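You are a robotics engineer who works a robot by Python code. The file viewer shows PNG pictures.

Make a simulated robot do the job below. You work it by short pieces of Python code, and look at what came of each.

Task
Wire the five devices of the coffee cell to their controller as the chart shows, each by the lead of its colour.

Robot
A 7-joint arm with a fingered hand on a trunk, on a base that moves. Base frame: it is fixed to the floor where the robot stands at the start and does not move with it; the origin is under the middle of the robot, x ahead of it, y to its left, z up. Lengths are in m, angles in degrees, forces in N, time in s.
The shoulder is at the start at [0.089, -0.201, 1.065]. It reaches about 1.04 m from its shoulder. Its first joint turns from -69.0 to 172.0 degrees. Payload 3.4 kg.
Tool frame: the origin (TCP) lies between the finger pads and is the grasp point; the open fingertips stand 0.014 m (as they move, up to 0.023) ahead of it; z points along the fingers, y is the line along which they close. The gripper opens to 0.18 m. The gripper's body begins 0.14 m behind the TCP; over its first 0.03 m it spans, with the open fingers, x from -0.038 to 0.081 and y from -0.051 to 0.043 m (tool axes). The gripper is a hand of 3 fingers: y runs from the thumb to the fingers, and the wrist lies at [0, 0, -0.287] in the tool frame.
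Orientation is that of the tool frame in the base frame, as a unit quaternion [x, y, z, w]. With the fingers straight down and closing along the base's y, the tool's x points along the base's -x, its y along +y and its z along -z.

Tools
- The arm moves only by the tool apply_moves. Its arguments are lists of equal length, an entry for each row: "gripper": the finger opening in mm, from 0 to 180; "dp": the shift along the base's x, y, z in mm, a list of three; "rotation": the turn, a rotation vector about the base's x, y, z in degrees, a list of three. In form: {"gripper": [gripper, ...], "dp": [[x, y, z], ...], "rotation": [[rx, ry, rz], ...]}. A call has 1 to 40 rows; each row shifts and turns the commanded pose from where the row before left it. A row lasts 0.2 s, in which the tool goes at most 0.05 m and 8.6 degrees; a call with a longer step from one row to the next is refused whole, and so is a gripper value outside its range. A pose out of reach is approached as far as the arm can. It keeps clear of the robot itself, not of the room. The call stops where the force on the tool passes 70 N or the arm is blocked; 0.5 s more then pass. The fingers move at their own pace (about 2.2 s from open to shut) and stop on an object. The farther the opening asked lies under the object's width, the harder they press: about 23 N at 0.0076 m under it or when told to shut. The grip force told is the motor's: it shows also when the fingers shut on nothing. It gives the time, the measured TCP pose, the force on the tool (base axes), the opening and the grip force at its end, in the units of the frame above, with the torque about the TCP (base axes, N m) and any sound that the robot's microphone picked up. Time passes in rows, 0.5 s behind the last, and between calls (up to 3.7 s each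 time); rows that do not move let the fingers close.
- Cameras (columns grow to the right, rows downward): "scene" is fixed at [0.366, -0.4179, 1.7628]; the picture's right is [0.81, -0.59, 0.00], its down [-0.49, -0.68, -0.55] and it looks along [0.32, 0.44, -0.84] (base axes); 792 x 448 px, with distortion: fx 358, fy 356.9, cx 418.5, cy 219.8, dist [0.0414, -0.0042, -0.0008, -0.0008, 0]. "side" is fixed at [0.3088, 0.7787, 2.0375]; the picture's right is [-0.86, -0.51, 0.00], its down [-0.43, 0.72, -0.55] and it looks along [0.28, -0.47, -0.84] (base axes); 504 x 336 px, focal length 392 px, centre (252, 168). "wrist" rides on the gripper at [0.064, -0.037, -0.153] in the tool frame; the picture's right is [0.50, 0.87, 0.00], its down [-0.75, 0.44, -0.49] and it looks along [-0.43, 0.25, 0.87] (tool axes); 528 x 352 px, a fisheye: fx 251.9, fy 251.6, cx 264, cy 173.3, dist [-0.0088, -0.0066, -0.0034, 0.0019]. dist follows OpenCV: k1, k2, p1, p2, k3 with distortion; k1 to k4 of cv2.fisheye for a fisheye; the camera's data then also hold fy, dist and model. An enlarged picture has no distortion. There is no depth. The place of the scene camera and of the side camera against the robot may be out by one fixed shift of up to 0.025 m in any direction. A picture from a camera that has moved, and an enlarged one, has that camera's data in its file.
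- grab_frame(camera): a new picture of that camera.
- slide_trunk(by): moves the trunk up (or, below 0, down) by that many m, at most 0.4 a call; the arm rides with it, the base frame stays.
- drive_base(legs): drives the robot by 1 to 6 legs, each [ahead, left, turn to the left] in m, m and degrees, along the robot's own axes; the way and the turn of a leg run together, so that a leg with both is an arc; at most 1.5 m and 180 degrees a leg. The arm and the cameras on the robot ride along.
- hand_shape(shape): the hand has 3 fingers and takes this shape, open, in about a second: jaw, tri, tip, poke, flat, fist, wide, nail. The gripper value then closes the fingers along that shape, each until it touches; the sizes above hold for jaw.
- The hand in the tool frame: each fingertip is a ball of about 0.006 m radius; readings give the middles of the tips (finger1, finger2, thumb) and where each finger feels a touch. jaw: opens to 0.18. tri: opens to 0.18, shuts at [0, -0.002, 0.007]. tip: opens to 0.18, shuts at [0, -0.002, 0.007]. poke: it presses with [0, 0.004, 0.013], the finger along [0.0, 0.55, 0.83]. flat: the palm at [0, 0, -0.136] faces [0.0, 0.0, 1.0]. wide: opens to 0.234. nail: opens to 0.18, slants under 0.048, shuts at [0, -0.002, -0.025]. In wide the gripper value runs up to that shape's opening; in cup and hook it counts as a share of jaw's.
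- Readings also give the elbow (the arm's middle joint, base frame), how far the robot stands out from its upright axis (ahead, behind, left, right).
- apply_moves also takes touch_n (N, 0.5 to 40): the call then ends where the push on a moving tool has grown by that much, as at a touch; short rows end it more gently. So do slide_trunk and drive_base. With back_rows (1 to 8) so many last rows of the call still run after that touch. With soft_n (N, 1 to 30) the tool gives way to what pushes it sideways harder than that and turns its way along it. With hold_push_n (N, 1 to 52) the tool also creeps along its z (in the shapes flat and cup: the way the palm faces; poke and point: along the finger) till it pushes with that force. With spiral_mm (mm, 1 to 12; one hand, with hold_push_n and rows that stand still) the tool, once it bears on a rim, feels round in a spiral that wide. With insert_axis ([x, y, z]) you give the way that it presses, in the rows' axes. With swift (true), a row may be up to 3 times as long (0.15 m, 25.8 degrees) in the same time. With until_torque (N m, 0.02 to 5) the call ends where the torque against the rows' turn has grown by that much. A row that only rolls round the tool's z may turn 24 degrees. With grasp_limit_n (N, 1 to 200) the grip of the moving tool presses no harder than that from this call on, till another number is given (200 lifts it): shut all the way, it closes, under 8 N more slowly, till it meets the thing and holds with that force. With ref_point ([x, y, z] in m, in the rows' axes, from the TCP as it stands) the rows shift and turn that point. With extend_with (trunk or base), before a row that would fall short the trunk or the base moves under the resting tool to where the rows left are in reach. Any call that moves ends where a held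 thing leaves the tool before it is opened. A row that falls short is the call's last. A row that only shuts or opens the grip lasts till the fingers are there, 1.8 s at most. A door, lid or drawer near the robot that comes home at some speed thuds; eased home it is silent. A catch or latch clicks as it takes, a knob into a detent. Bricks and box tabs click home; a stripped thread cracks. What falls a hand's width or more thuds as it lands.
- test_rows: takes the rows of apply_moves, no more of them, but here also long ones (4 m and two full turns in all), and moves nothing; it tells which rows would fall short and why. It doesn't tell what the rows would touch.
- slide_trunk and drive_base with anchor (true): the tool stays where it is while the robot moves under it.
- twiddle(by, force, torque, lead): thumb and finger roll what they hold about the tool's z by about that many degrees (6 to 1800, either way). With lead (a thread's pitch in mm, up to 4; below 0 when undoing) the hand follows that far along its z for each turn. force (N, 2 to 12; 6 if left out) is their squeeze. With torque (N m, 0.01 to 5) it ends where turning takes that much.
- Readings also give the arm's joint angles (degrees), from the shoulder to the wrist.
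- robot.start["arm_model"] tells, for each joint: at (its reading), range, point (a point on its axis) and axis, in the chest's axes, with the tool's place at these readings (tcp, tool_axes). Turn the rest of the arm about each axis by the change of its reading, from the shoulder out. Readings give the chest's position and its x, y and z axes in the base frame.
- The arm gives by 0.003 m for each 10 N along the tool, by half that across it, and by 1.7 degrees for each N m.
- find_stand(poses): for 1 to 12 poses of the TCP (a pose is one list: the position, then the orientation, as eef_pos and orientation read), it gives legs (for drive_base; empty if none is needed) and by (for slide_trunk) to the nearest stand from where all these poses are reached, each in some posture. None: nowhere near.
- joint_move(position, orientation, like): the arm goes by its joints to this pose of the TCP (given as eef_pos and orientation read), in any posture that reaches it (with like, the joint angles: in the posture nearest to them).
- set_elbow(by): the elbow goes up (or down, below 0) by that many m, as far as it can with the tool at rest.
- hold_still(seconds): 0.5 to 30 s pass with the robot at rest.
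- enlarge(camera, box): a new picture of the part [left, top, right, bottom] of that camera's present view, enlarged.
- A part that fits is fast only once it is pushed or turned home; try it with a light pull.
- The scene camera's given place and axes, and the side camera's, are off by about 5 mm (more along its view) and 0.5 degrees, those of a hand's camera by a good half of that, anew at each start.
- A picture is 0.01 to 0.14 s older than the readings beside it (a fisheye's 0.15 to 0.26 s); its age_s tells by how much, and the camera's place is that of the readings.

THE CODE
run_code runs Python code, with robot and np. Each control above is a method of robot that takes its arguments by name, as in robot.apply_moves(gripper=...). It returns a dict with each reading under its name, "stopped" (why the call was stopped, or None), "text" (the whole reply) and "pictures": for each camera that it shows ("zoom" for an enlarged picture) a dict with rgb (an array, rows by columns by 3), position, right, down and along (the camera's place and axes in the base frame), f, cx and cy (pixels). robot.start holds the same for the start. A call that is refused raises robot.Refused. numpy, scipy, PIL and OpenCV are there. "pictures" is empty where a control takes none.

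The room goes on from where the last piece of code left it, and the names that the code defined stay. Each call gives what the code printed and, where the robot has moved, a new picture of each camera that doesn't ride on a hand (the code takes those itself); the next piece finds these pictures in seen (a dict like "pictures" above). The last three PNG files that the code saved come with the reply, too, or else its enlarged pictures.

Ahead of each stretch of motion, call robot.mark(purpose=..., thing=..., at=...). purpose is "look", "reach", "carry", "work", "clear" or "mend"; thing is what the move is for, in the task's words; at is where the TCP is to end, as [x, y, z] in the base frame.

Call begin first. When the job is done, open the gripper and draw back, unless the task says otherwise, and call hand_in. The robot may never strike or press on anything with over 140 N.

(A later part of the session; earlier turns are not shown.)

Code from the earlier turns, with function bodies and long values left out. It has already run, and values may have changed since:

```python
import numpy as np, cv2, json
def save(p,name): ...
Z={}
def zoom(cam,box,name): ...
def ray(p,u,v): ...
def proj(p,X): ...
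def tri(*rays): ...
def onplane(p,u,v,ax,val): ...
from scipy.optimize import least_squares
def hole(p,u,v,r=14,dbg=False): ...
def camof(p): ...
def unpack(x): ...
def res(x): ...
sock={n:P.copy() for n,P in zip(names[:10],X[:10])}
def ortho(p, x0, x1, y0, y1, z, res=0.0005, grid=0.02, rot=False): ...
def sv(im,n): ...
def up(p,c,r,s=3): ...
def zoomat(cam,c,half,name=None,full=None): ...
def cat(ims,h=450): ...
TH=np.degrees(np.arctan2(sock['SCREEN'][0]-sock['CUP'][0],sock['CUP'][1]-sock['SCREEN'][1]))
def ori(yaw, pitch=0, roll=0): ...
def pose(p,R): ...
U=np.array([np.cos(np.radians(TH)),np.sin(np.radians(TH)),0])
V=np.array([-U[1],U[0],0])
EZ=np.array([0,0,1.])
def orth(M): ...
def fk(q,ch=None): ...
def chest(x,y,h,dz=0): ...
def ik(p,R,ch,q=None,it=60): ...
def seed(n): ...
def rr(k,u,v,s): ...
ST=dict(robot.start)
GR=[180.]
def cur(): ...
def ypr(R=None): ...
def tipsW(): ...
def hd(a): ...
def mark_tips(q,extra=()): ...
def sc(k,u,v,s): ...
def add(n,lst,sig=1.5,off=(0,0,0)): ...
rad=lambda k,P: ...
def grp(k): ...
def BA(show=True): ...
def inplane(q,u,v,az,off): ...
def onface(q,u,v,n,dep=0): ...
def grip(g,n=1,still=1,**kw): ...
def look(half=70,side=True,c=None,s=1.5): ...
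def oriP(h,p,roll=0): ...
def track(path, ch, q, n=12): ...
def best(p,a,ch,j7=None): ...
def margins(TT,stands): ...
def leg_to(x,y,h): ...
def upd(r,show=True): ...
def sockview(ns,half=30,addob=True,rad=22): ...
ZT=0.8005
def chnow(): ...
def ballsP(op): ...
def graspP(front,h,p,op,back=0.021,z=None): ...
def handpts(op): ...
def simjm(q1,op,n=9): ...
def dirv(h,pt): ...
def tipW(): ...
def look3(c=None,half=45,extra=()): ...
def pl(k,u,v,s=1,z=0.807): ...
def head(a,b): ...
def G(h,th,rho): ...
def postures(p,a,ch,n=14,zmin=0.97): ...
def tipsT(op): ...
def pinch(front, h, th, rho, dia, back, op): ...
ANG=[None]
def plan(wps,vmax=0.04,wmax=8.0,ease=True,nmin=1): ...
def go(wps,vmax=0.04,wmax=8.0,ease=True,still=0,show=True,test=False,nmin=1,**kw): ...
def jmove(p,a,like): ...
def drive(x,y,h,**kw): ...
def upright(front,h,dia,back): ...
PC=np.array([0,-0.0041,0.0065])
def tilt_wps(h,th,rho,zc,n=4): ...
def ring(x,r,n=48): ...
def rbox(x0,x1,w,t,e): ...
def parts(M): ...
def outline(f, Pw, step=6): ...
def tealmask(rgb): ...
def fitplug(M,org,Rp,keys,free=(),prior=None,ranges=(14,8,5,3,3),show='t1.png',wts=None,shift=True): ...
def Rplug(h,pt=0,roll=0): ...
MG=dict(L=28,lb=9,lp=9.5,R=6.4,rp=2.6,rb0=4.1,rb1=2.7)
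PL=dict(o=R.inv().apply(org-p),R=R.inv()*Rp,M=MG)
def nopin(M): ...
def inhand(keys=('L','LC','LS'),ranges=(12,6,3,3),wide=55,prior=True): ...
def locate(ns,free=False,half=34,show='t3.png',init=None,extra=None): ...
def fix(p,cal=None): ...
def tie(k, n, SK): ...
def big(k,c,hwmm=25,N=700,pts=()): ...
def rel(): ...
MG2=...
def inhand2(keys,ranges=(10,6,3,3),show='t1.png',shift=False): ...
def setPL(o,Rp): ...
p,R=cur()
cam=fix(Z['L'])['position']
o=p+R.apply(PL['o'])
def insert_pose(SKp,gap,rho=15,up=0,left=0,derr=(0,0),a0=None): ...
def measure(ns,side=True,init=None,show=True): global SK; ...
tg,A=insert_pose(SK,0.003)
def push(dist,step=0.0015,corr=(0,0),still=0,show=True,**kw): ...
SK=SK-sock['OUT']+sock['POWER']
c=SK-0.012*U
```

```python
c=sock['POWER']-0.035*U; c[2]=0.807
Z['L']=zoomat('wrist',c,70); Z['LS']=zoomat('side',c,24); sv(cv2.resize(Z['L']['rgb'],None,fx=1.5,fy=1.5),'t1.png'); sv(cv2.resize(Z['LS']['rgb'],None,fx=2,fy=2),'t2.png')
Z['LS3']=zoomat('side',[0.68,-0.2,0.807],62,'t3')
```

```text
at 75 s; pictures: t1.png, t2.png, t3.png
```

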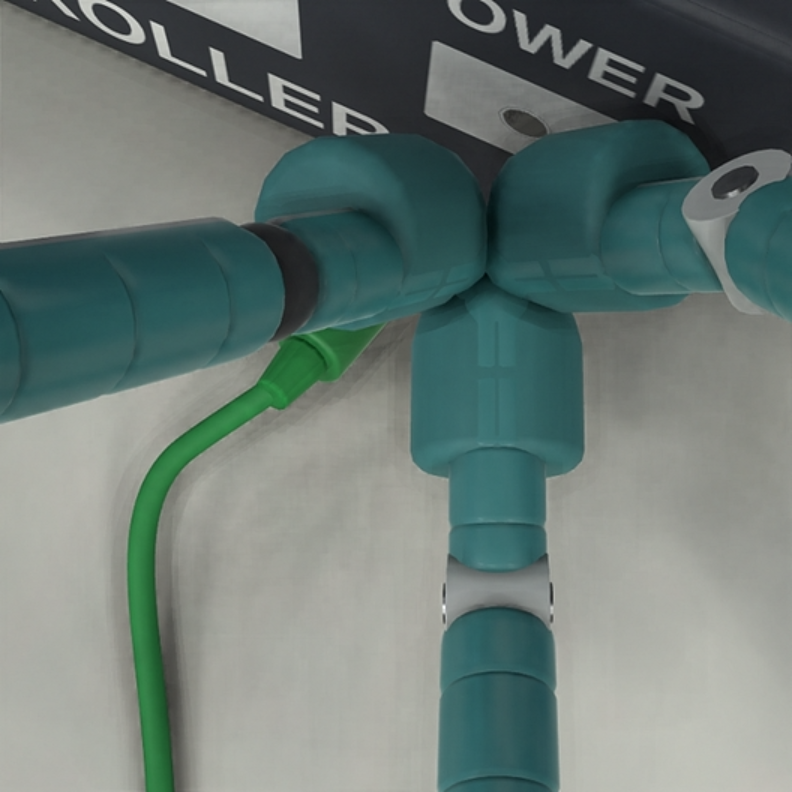

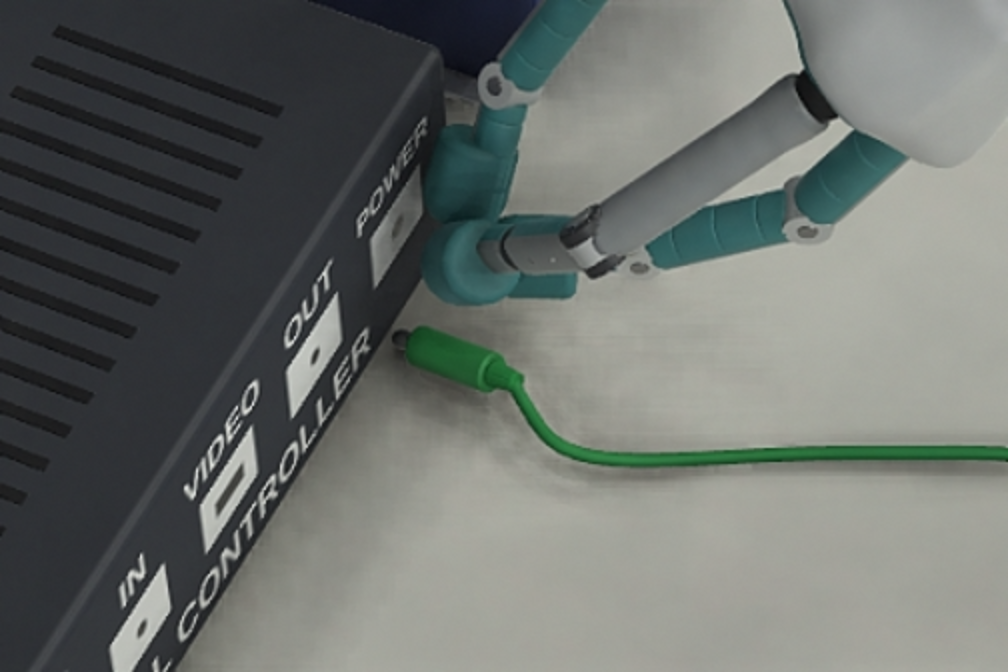

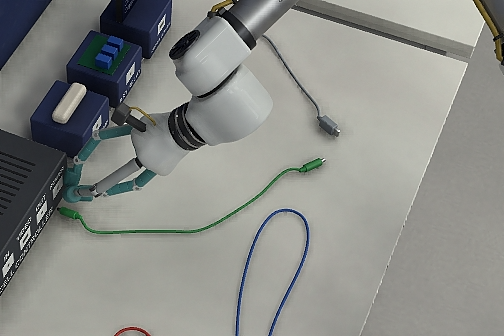

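```python
MG=dict(L=28.0,lb=9.1,lp=9.4,R=5.95,rp=2.6,rb0=3.85,rb1=2.7)
t_,b_=pl('LS3',325,160),pl('LS3',302,170); print(t_,b_,head(t_,b_))
c=(t_+b_)/2; Z['LS']=zoomat('side',c,20); Z['LC']=zoomat('scene',c,20)
def ontable(zc): return lambda o,Rx,M:[(o[2]-zc)/0.0003,Rx.apply([1,0,0])[2]/0.005]
oA,RA,_=fitplug(MG,t_-0.008*hd(head(t_,b_)),Rplug(head(t_,b_)),['LS'],prior=ontable(0.8066),ranges=(20,12,6,3)); save(Z['LC'],'t2.png')
def hdg(Rp): d=Rp.apply([1,0,0]); return np.degrees(np.arctan2(d[1],d[0]))%360
def upright(front,h,dia,back):
    yc=-0.0042; c=np.array(front,float)-back*hd(h)+hd(h+90)*yc; c[2]=ZT+0.0074+0.0072; return c
hA=hdg(RA); tg=upright(oA,hA,0.012,0.0155); p,R=cur()
wp=[(p-0.04*U+[0,0,0.03],ANG[0]+[-6,8,3],16),([0.70,-0.17,0.89],G(290,12,5),24),(tg+[0,0,0.035],G(hA,0,0),24),(tg+[0,0,0.016],G(hA,0,0),24)]
go(wp+[(tg,None,None),(tg+[0.003,0.003,0.002],G(hA,48,-4),None)],test=True)
```

```text
[ 0.5965 -0.2698  0.807 ] [ 0.6176 -0.2343  0.807 ] 239.35528979773704
front [ 0.6018 -0.2636  0.8066] heading 239.7 pitch -0.0  pts [34] med res 0.21 offs mm [] {}
26 every row is in reach
at 75 s; pictures: scene, side, t1.png, t2.png
```

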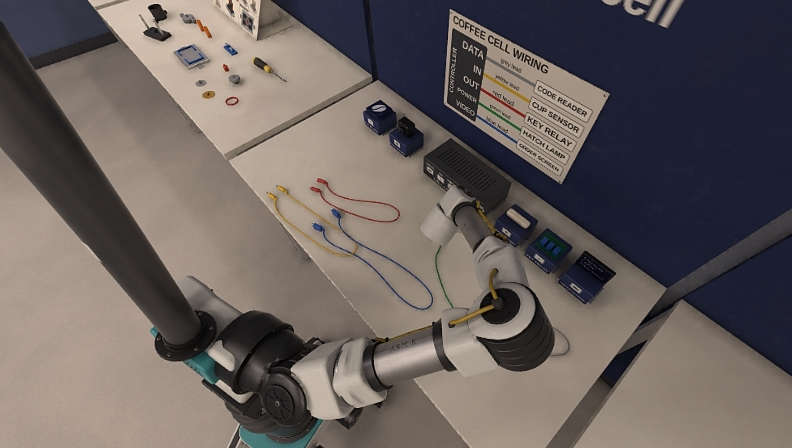

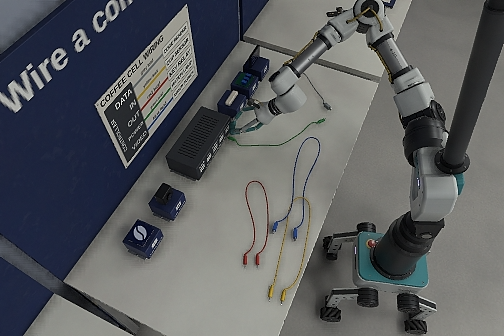

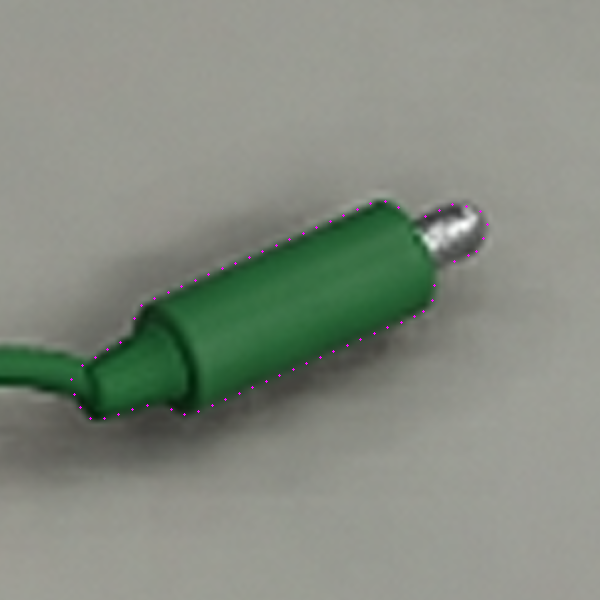

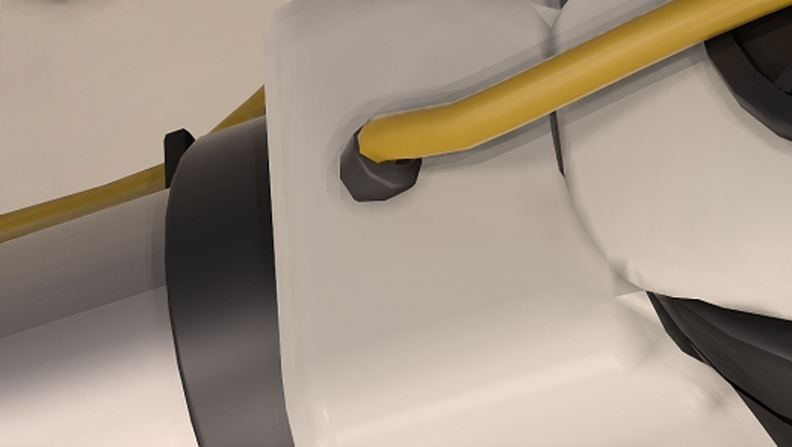

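```python
robot.mark(purpose='reach',thing='second green lead plug',at=[float(x) for x in tg])
r=go(wp,still=2)
def seeplug(M,o,Rp,zc,ranges=(20,10,5,3),free=(),half=50):
    Z['L']=zoomat('wrist',o-Rp.apply([0.012,0,0]),half)
    pri=ontable(zc) if 'R' in M else (lambda o_,Rx,Mx:[(o_[2]-zc)/0.0004,Rx.apply([1,0,0])[2]/0.01,(Rx.apply([0,0,1])[2]-Rp.apply([0,0,1])[2])/0.02,(Rx.apply([0,1,0])[2]-Rp.apply([0,1,0])[2])/0.02])
    return fitplug(M,o,Rp,['L'],prior=pri,ranges=ranges,free=free)
oA,RA,_=seeplug(MG,oA,RA,0.8066)
```

```text
stopped: None | ypr [59.6  0.1 -0.1]
clock: 80.2
eef_pos: [0.6061, -0.251, 0.8305]
ft_force: [-0.3, 0.3, 0.2]
mean force: [-0.04, -0.04, -0.13]
moment: [-0.01, 0.02, 0.0]
opening: 0.0241
grasp_force: 0.1
fingertips: [[0.0161, 0.0091, 0.0065], [-0.0164, 0.0089, 0.0073], [-0.0003, -0.0175, 0.0074]]
joint angles: [9.8, 81.6, 17.8, 124.6, -89.2, 106.6, 86.4]
elbow: [0.4399, -0.5458, 1.0171]
robot x, y, heading: [0.1072, -0.0528, 22.8]
front [ 0.6048 -0.2643  0.8066] heading 239.7 pitch 0.0  pts [115] med res 0.36 offs mm [] {}
at 80 s; pictures: scene, side, t1.png
```

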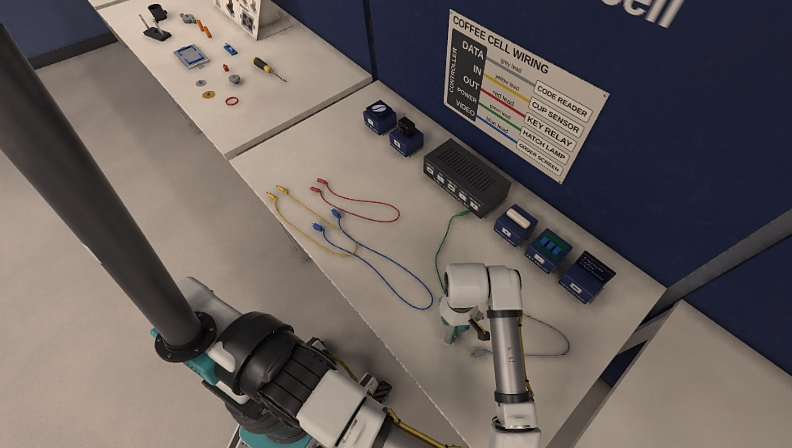

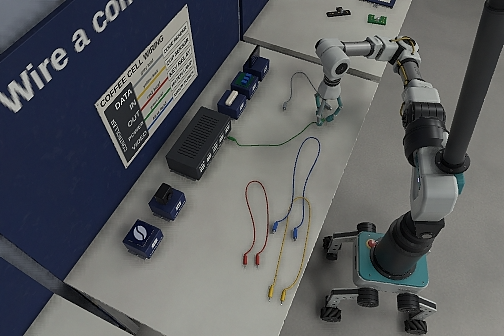

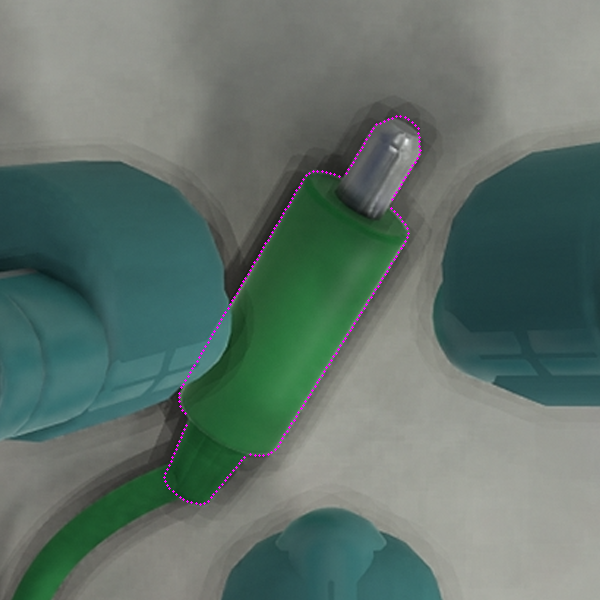

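```python
hA=hdg(RA); tg=upright(oA,hA,0.012,0.0155)
r=go([(tg+[0,0,0.005],G(hA,0,0),24)],vmax=0.006,show=False)
r=go([(tg-[0,0,0.004],G(hA,0,0),24)],vmax=0.002,ease=False,touch_n=3.0); print(tg,tipsW()[:,2])
r=upd(robot.apply_moves(gripper=[18,13,10,10,10,10],dp=[[0,0,0],[0,0,-0.7],[0,0,-1.0],[0,0,-0.5],[0,0,0],[0,0,0]],rotation=[[0,0,0]]*6,grasp_limit_n=6)); GR[0]=10; print(tipsW()[:,2])
PL=dict(M=MG); setPL(oA,RA); inhand(keys=('L',))
```

```text
stopped: stopped in row 4: the force on the tool changed by as much as was asked; the commanded pose now lies on the row's line, as far along as the tool got | ypr [60.2  0.2  0.1]
clock: 82.8
eef_pos: [0.6096, -0.2465, 0.8146]
ft_force: [0.3, 0.0, 0.6]
moment: [0.03, -0.01, -0.01]
opening: 0.0245
grasp_force: 0.2
fingertips: [[0.0161, 0.0091, 0.0065], [-0.0164, 0.0089, 0.0073], [-0.0003, -0.0175, 0.0074]]
touch: [[0.0165, 0.0089, 0.0142], [-0.0148, 0.0088, 0.014], -]
joint angles: [4.7, 82.7, 18.8, 124.3, -90.3, 102.7, 85.4]
elbow: [0.4378, -0.5476, 1.0266]
robot x, y, heading: [0.1072, -0.0529, 22.8]
[ 0.609  -0.2488  0.8151] [0.8081 0.8074 0.8072]
stopped: None | ypr [60.2  0.2  0. ]
clock: 84.6
eef_pos: [0.6087, -0.2463, 0.8129]
ft_force: [0.1, -0.9, 3.0]
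mean force: [-0.31, -1.08, 2.25]
moment: [-0.01, 0.03, -0.03]
opening: 0.0194
grasp_force: 6.0
fingertips: [[0.0078, 0.0057, 0.0046], [-0.0063, 0.0068, 0.0049], [-0.0007, -0.0142, 0.0064]]
touch: [[0.007, 0.0011, 0.0055], [-0.0062, 0.0016, 0.0059], [-0.0002, -0.0096, 0.0073]]
joint angles: [4.8, 83.2, 18.2, 124.3, -90.3, 102.0, 85.5]
elbow: [0.4365, -0.5488, 1.0305]
robot x, y, heading: [0.1073, -0.0529, 22.8]
[0.8083 0.808  0.8065]
tool: front [17.53   -5.6026  6.2348] theta -0.2 skew 0.4 | tips behind front [ 9.6 23.7 18.3] tips above axis [ 1.7  1.4 -0.1]
front [ 0.6055 -0.2655  0.8058] heading 241.4 pitch 1.1  pts [64] med res 0.25 offs mm [] {}
tool: front [18.2287 -6.7489  7.0294] theta -1.3 skew -1.2 | tips behind front [10.6 24.8 18.7] tips above axis [2.7 2.7 1. ]
at 85 s; pictures: scene, side, t1.png
```

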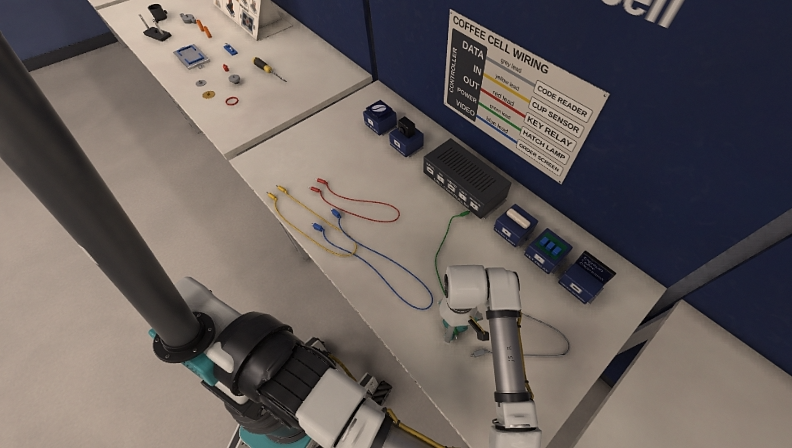

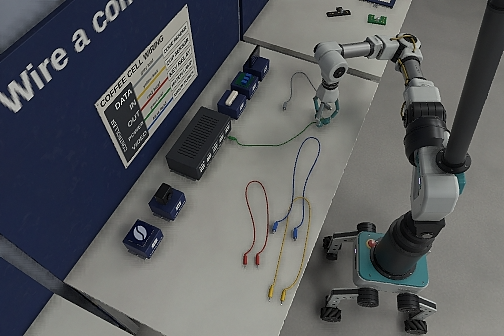

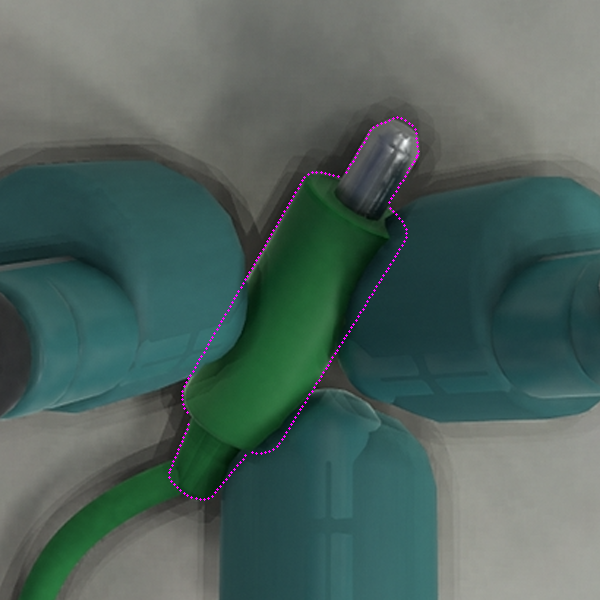

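```python
def tilt_wps(h,th,rho,zc,drag=0.0,n=4):
    global PC
    T_=np.array(ST['fingertips']); PC=(T_[2]+T_[:2].mean(0))/2
    p,R=cur(); c=p+R.apply(PC); w=[]
    for t in np.linspace(0,1,n+1)[1:]:
        a=G(h,th*t,rho*t); cc=c-drag*t*hd(h); cc[2]=c[2]+(zc-c[2])*np.sin(np.radians(th*t))/np.sin(np.radians(th)); w.append((cc-ori(*a).apply(PC),a,None))
    return w
wp=tilt_wps(hA,51,-10,0.8095,0.002)
if go(wp,wmax=6,test=True):
    r=go(wp,wmax=6,still=3); print(tipsW()[:,2])
    p,R=cur(); c=p+R.apply(PC); Rp=Rplug(hA,14); setPL(c+Rp.apply([0.018,0,-0.001]),Rp); inhand(keys=('L','LS'),ranges=(20,10,5,3))
```

```text
10 every row is in reach
stopped: None | ypr [ 59.6 -51.2   9.9]
clock: 87.3
eef_pos: [0.6124, -0.2403, 0.8136]
ft_force: [0.8, 0.1, 4.7]
mean force: [0.26, -0.12, 5.56]
moment: [0.03, -0.02, -0.01]
opening: 0.0182
grasp_force: 5.9
fingertips: [[0.0062, 0.0036, 0.0036], [-0.0054, 0.0063, 0.0038], [-0.0007, -0.0142, 0.0064]]
touch: [-, [-0.008, 0.0049, 0.0055], [-0.0017, -0.0114, 0.0086]]
joint angles: [-43.4, 142.3, 23.9, 94.6, -58.9, 100.7, 78.0]
elbow: [0.6081, -0.3039, 1.2156]
robot x, y, heading: [0.1073, -0.0529, 22.8]
[0.8168 0.8082 0.8067]
tool: front [13.7321 -3.4329 17.272 ] theta 37.3 skew 2.3 | tips behind front [14.  23.  18.5] tips above axis [ 6.3 -0.9 -0.1]
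front [ 0.6036 -0.2613  0.8088] heading 239.0 pitch 7.0  pts [51, 7] med res 0.24 offs mm [[0.1, -0.0]] {}
tool: front [10.8709 -3.8031 20.2653] theta 44.4 skew 1.8 | tips behind front [14.8 22.8 18.3] tips above axis [8.6 0.4 1.8]
at 87 s; pictures: scene, side, t1.png
```

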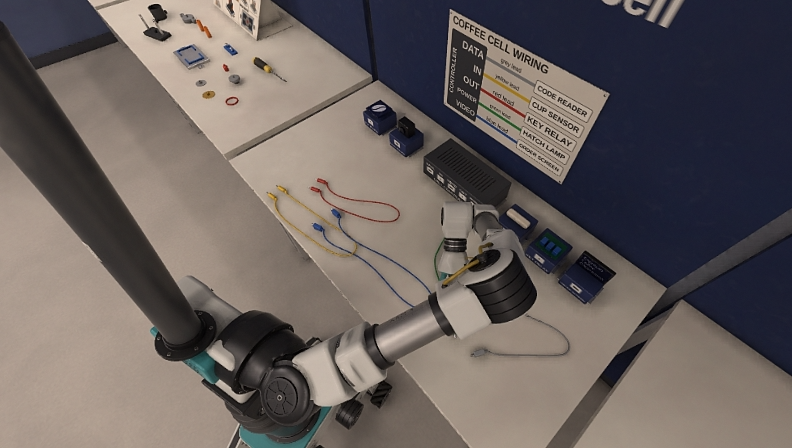

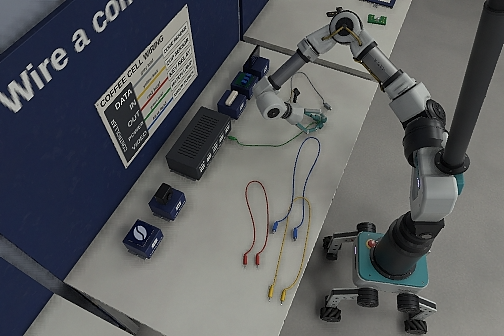

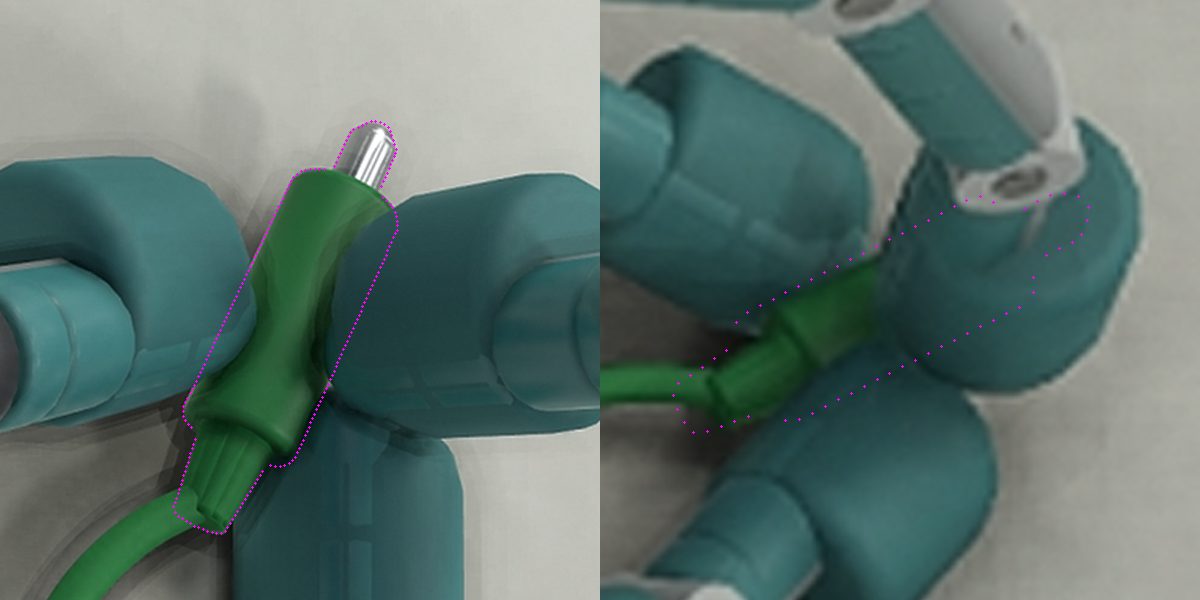

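```python
SK=sock['LAMP']+0.0015*U
tg,A=insert_pose(SK,0.013,rho=10,a0=366); print(tg,A); p,R=cur()
wp=[(p+[-0.012,-0.006,0.022],G(hA,47,-6),None),([0.525,-0.29,0.85],G(hA+8,35,0),None),([0.60,-0.29,0.91],G(295,20,3),None),([0.76,-0.19,0.89],G(345,32,8),None),(tg-0.02*U,A,None),(tg,A,None)]
if go(wp,test=True,vmax=0.04,wmax=8.2):
    robot.mark(purpose='carry',thing='second green lead plug to HATCH LAMP socket',at=[float(x) for x in tg+0.022*U])
    r=go(wp,vmax=0.04,wmax=8.2,still=4)
    if not r['stopped']: measure(['LAMP'])
```

```text
[ 0.868  -0.135   0.8464] [188.1597 -44.6975 -10.    ]
21 every row is in reach
stopped: stopped in row 11: the held thing left the tool; the commanded pose is now the measured one | ypr [107.5 -20.7  -2.4]
clock: 89.9
eef_pos: [0.584, -0.2907, 0.907]
ft_force: [0.3, 0.0, -0.1]
moment: [0.03, 0.02, 0.01]
opening: 0.0116
grasp_force: 0.1
fingertips: [[0.0102, 0.0057, 0.0071], [-0.0088, 0.0059, 0.0073], [0.0003, -0.0105, 0.007]]
joint angles: [19.0, 112.1, 6.0, 132.8, -81.5, 97.5, 47.1]
elbow: [0.4146, -0.5258, 1.2218]
robot x, y, heading: [0.1072, -0.0528, 22.8]
at 90 s; pictures: scene, side
```

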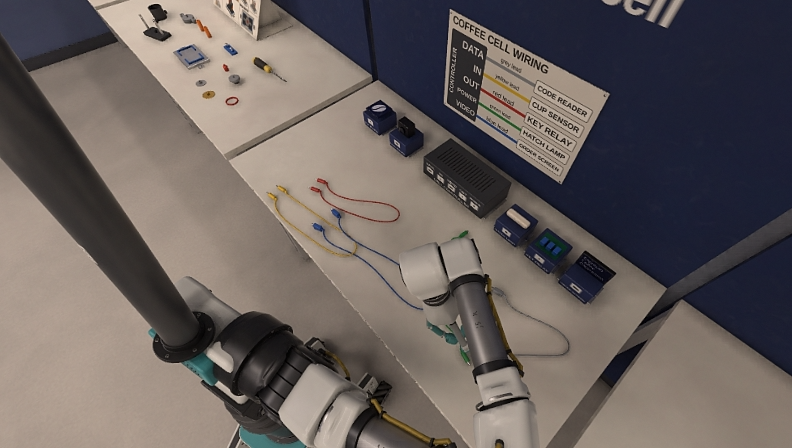

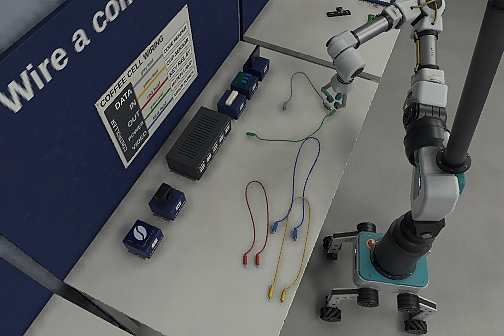

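```python
r=upd(robot.hold_still(seconds=0.5),False)
Z['LS3']=zoomat('side',[0.70,-0.18,0.807],62,'t3'); Z['L']=zoomat('wrist',[0.6,-0.3,0.807],80,'t1'); Z['LC']=zoomat('scene',[0.72,-0.15,0.807],50,'t2')
# controller's top edge from the close wrist view
f=fix(Z['L2'])
for n,(u,v) in dict(edge_lo=(620,100),edge_hi=(660,70),bottom=(400,440),bottom2=(100,300)).items():
    o,d=ray(f,u/1.5,v/1.5); S_=sock['POWER']+0.0056*U+0.0016*V-0.0003*EZ; Q=o+d*((S_-o)@U)/(d@U)-S_; print(n,np.round([Q@V*1000,Q[2]*1000],1))
```

```text
edge_lo [-7.9 41.9]
edge_hi [-9.7 47.3]
bottom [  0.8 -34.9]
bottom2 [ 37.5 -37.3]
at 90 s; pictures: scene, side, t3.png, t1.png, t2.png
```

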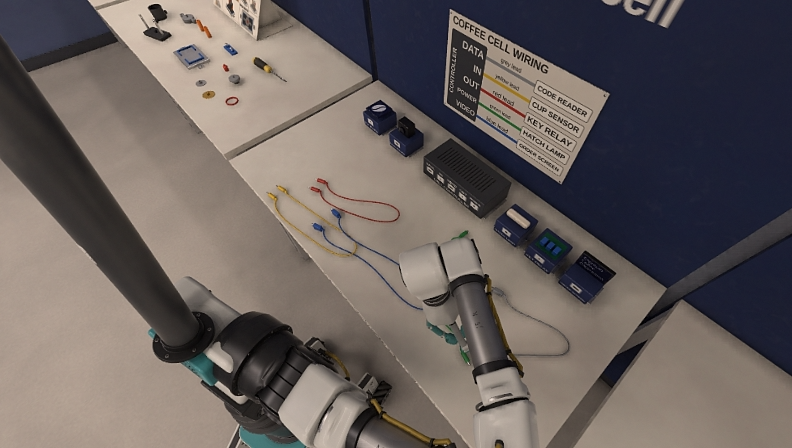

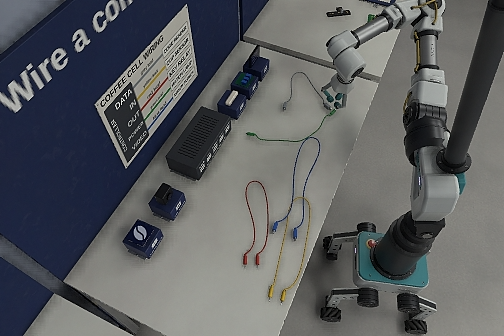

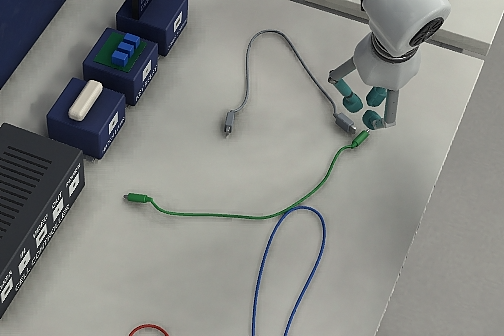

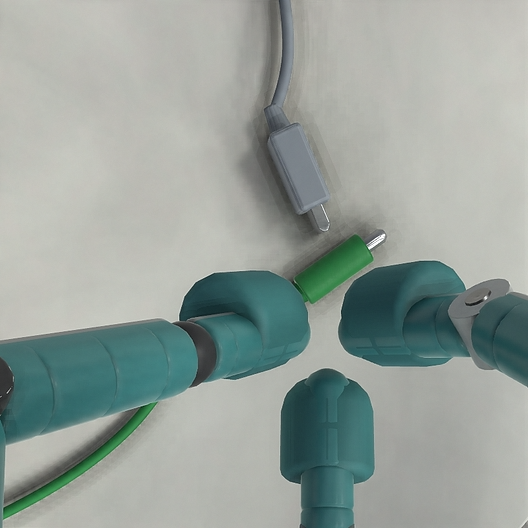

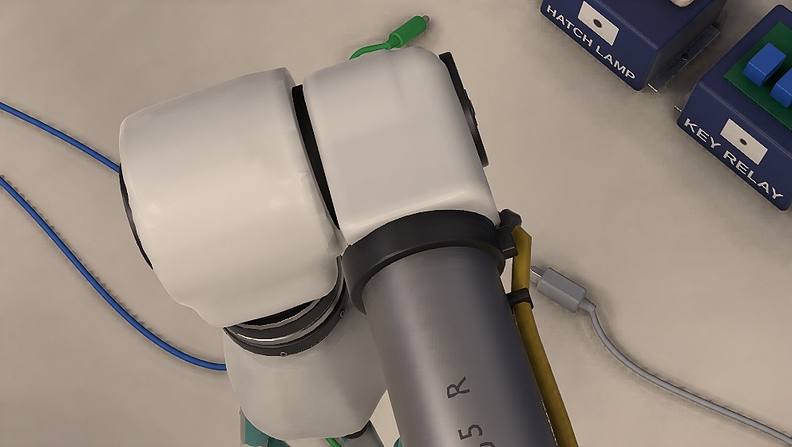

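```python
t_,b_=pl('LS3',125,197),pl('LS3',151,200); print(t_,b_,head(t_,b_))
c=(t_+b_)/2; Z['LS']=zoomat('side',c,20)
oB,RB,_=fitplug(MG,t_-0.008*hd(head(t_,b_)),Rplug(head(t_,b_)),['LS'],prior=ontable(0.8066),ranges=(20,12,6,3),show='t2.png')
hB=hdg(RB)+360; tg=upright(oB+[0.002,0,0],hB,0.012,0.018); GR[0]=12
wp=[([0.73,-0.14,0.875],G(350,6,0),24),(tg+[0,0,0.03],G(hB,0,0),24),(tg+[0,0,0.016],G(hB,0,0),24)]
if go(wp+[(tg,None,None),(tg+[0.003,0.003,0.002],G(hB,33,-4),None)],test=True):
    robot.mark(purpose='mend',thing='green lead plug that slipped out',at=[float(x) for x in tg])
    r=go(wp,still=3); oB,RB,_=seeplug(MG,oB,RB,0.8066)
```

```text
[ 0.8351 -0.0366  0.807 ] [ 0.7997 -0.0515  0.807 ] 22.869575449256985
front [ 0.8295 -0.0407  0.8066] heading 21.5 pitch -0.0  pts [39] med res 0.29 offs mm [] {}
19 every row is in reach
stopped: None | ypr [-158.4   -0.    -0.1]
clock: 94.7
eef_pos: [0.8164, -0.0502, 0.8307]
ft_force: [-0.3, 0.4, 0.1]
mean force: [0.01, -0.04, -0.13]
moment: [0.05, 0.02, 0.0]
opening: 0.024
grasp_force: 0.1
fingertips: [[0.0159, 0.0087, 0.0069], [-0.0158, 0.0089, 0.0073], [-0.0006, -0.017, 0.006]]
joint angles: [-42.9, 139.2, 39.6, 80.6, -59.2, 70.9, -65.7]
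elbow: [0.5984, -0.3205, 1.2241]
robot x, y, heading: [0.1073, -0.0529, 22.8]
front [ 0.8309 -0.0399  0.8066] heading 13.1 pitch -0.0  pts [106] med res 0.47 offs mm [] {}
at 95 s; pictures: scene, side, t2.png, t1.png
```

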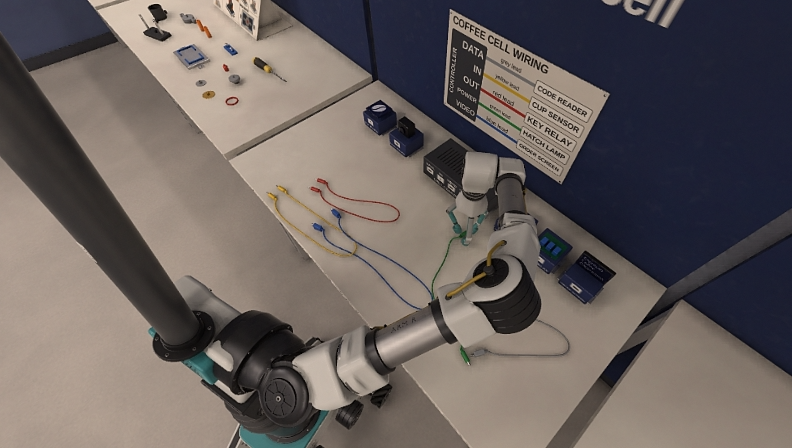

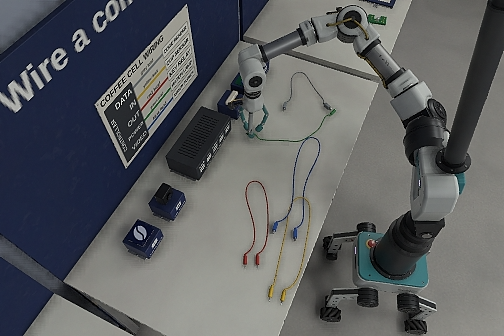

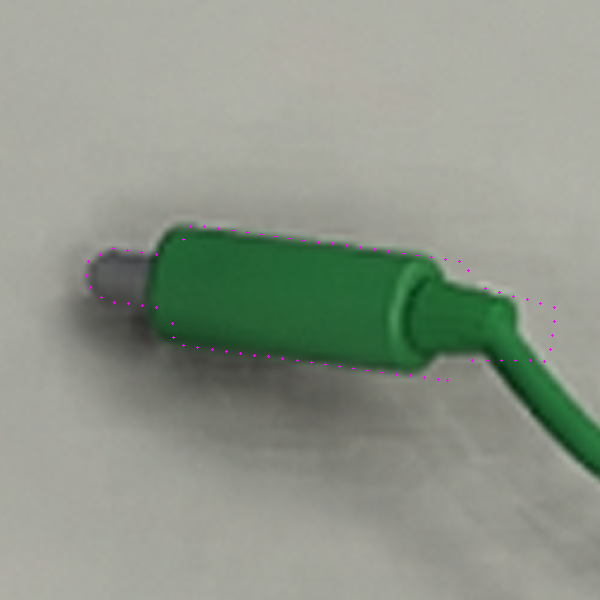

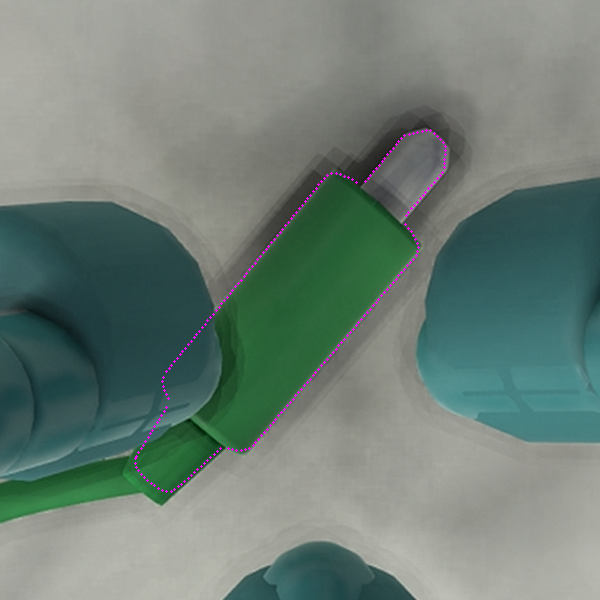

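```python
Z['LC']=zoomat('scene',oB-0.012*hd(15),20); Z['LS4']=zoomat('side',oB-0.012*hd(15),20)
lowpri=lambda o,Rx,M:[(min((o+Rx.apply(P))[:,2].min() for P in parts(M))-ZT)/0.0004]
oB,RB,_=fitplug(MG,oB,Rplug(13,-17),['L','LS','LC'],prior=lowpri,ranges=(16,10,5,3))
PL=dict(M=MG); setPL(oB,RB)
```

```text
front [ 0.8307 -0.0407  0.8037] heading 8.7 pitch -17.5  pts [123, 47, 58] med res 0.42 offs mm [[0.2, -1.2], [0.1, -0.9]] {}
tool: front [16.8159 -3.5552 27.004 ] theta 17.9 skew 12.3 | tips behind front [ 4.3 33.6 25.4] tips above axis [18.8  8.7 14.6]
at 95 s; pictures: t1.png
```

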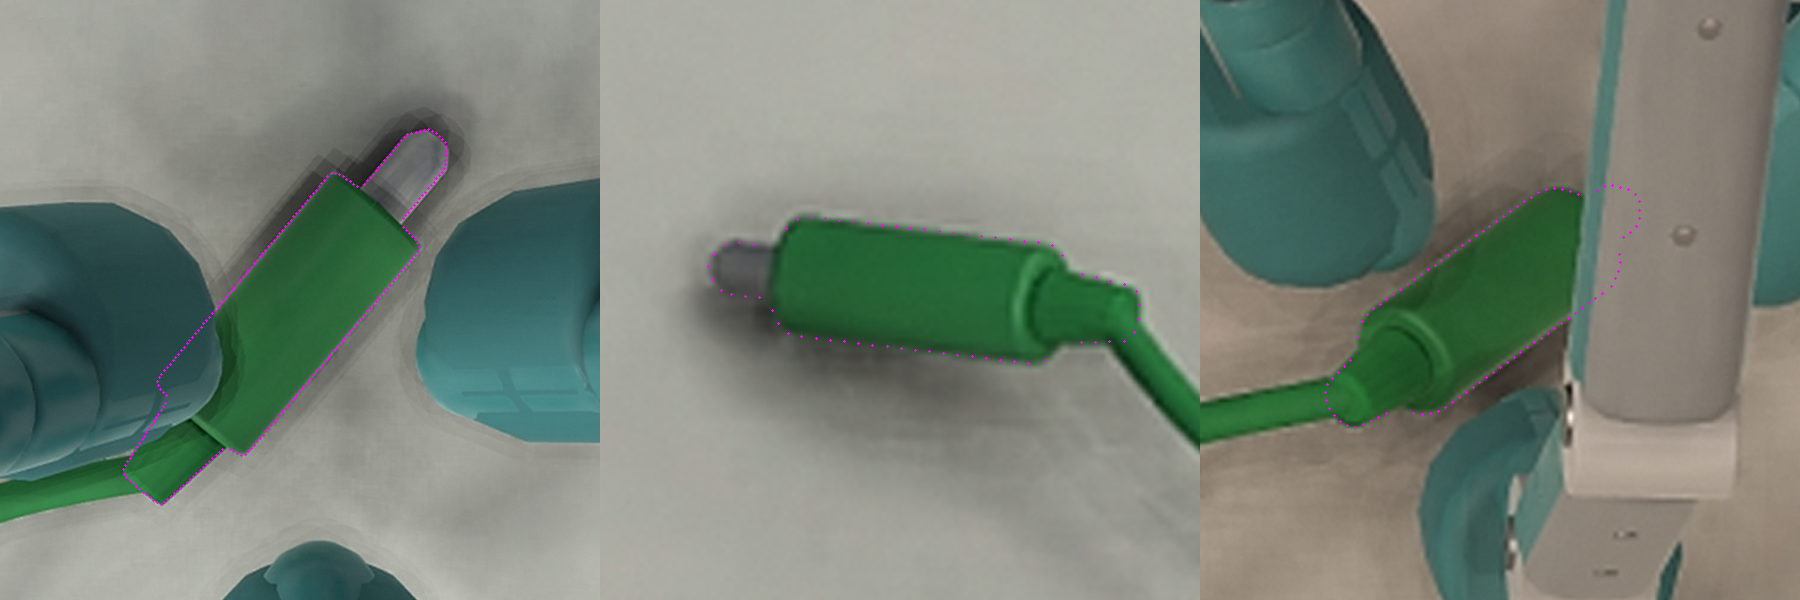

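```python
hB=hdg(RB)+360; AB=G(hB,10,0); Rn=ori(*AB); ax=oB-0.017*RB.apply([1,0,0])
tg=ax-Rn.apply([0,-0.0042,0.0075]); print(ax,tg)
r=go([(tg+[0,0,0.008],AB,24),(tg,AB,24)],vmax=0.004,touch_n=3.0,still=1); print(tipsW()[:,2]); setPL(oB,RB)
```

```text
[ 0.8147 -0.0431  0.8088] [ 0.814  -0.0474  0.8162]
stopped: None | ypr [-171.1  -10.2   -0. ]
clock: 96.4
eef_pos: [0.813, -0.0485, 0.8161]
ft_force: [-0.5, 0.2, 1.6]
moment: [-0.02, 0.0, -0.01]
opening: 0.0245
grasp_force: 0.0
fingertips: [[0.0159, 0.0087, 0.0069], [-0.0152, 0.0094, 0.0068], [-0.0006, -0.017, 0.006]]
touch: [-, [-0.0176, 0.005, 0.014], -]
joint angles: [-37.6, 137.9, 34.8, 91.9, -68.5, 59.0, -42.7]
elbow: [0.5868, -0.3357, 1.2417]
robot x, y, heading: [0.1073, -0.0529, 22.8]
[0.8121 0.8067 0.8101]
tool: front [16.2169 -5.0112 15.5231] theta 27.7 skew 0.2 | tips behind front [ 4.2 31.8 19.4] tips above axis [ 7.5 -6.9  0.6]
at 96 s; pictures: scene, side
```

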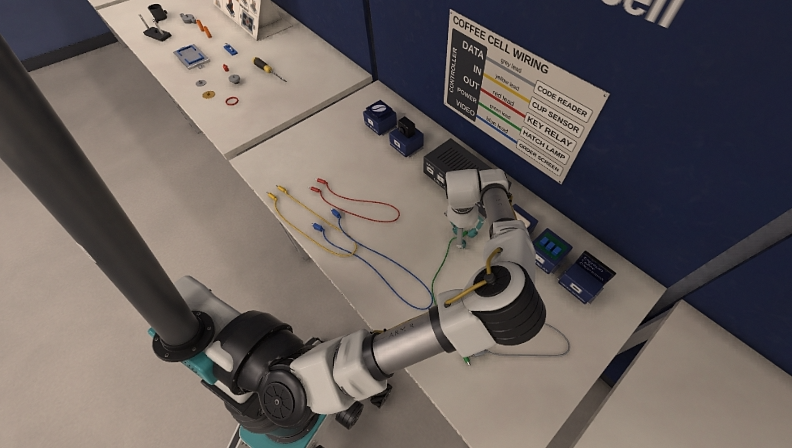

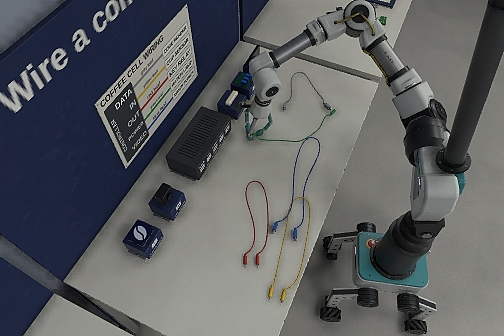

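```python
import inspect
robot.mark(purpose="reach",thing="green lead's plug",at=[0.813,-0.0485,0.816])
r=grip(9,n=1,still=3,grasp_limit_n=10)
T_=np.array(ST['fingertips']); PC=(T_[2]+T_[:2].mean(0))/2
inhand(keys=('L',))
```

```text
stopped: None | ypr [-171.1  -10.2   -0. ]
clock: 98.2
eef_pos: [0.8133, -0.0493, 0.8161]
ft_force: [0.1, -0.3, 0.2]
mean force: [-0.08, -0.15, 0.81]
moment: [-0.01, -0.01, 0.0]
opening: 0.0062
grasp_force: 1.4
fingertips: [[0.005, 0.0026, 0.006], [-0.0058, 0.0023, 0.0062], [0.0002, -0.0076, 0.0066]]
joint angles: [-37.7, 137.9, 34.8, 92.0, -68.5, 59.0, -42.7]
elbow: [0.5868, -0.3357, 1.2417]
robot x, y, heading: [0.1073, -0.0529, 22.8]
front [ 0.8289 -0.0433  0.7975] heading 12.4 pitch 1.3  pts [20] med res 0.28 offs mm [] {}
tool: front [12.8126 -3.5612 21.1858] theta 8.9 skew -3.5 | tips behind front [10.4 21.  14.5] tips above axis [13.8 11.9 12.5]
at 98 s; pictures: scene, side, t1.png
```

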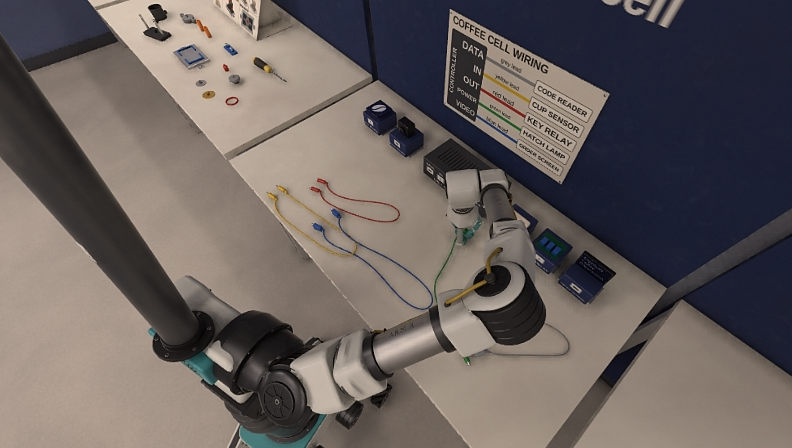

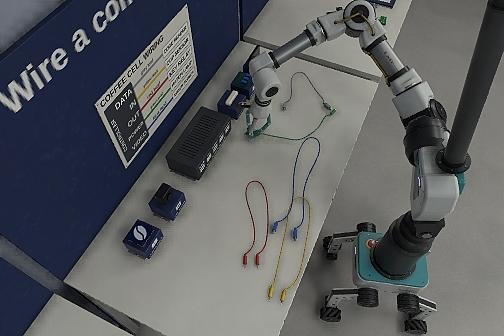

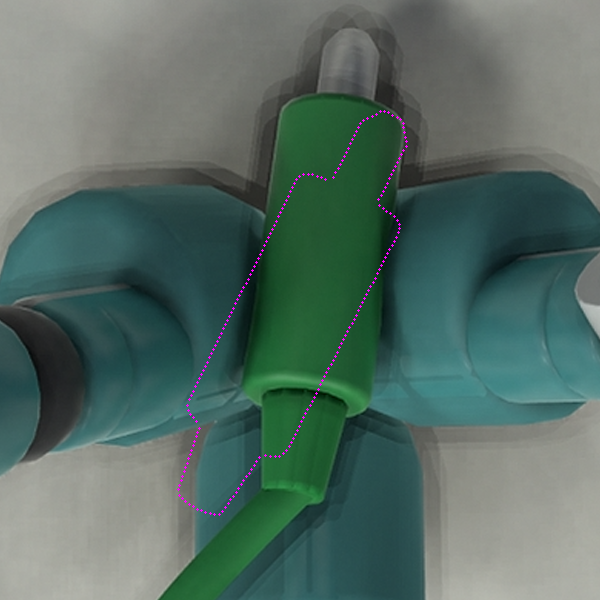

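```python
full=robot.grab_frame(camera='wrist')['pictures']['wrist']
sv(cv2.resize(full['rgb'],None,fx=2,fy=2,interpolation=cv2.INTER_CUBIC),'t1.png')
c=cur()[0]
q=zoomat('side',c,22); Z['LS']=q; sv(cv2.resize(mark_tips(q,()),None,fx=2,fy=2,interpolation=cv2.INTER_CUBIC),'t2.png')
q=zoomat('scene',c,22); Z['LC']=q; sv(cv2.resize(mark_tips(q,()),None,fx=1.5,fy=1.5,interpolation=cv2.INTER_CUBIC),'t3.png')
print(r['text'])
```

```text
clock: 98.2
eef_pos: [0.8133, -0.0493, 0.8161]
orientation: [0.993, 0.077, 0.089, -0.007]
ft_force: [0.1, -0.3, 0.2]
mean force: [-0.08, -0.15, 0.81]
moment: [-0.01, -0.01, 0.0]
opening: 0.0062
grasp_force: 1.4
shape: jaw
fingertips: [[0.005, 0.0026, 0.006], [-0.0058, 0.0023, 0.0062], [0.0002, -0.0076, 0.0066]]
joint angles: [-37.7, 137.9, 34.8, 92.0, -68.5, 59.0, -42.7]
elbow: [0.5868, -0.3357, 1.2417]
joints allow a turn about the tool's z of: [220.0, -130.0]
trunk travel left (down, up): [-0.18, 0.363]
robot x, y, heading: [0.1073, -0.0529, 22.8]
stands out: [0.717, 0.286, 0.254, 0.537]
chest position: [0.173, -0.0308, 1.0758]
chest axes: [[0.8973, 0.3801, -0.2243], [-0.3891, 0.9212, 0.0046], [0.2084, 0.0832, 0.9745]]
at 98 s; pictures: t1.png, t2.png, t3.png
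```

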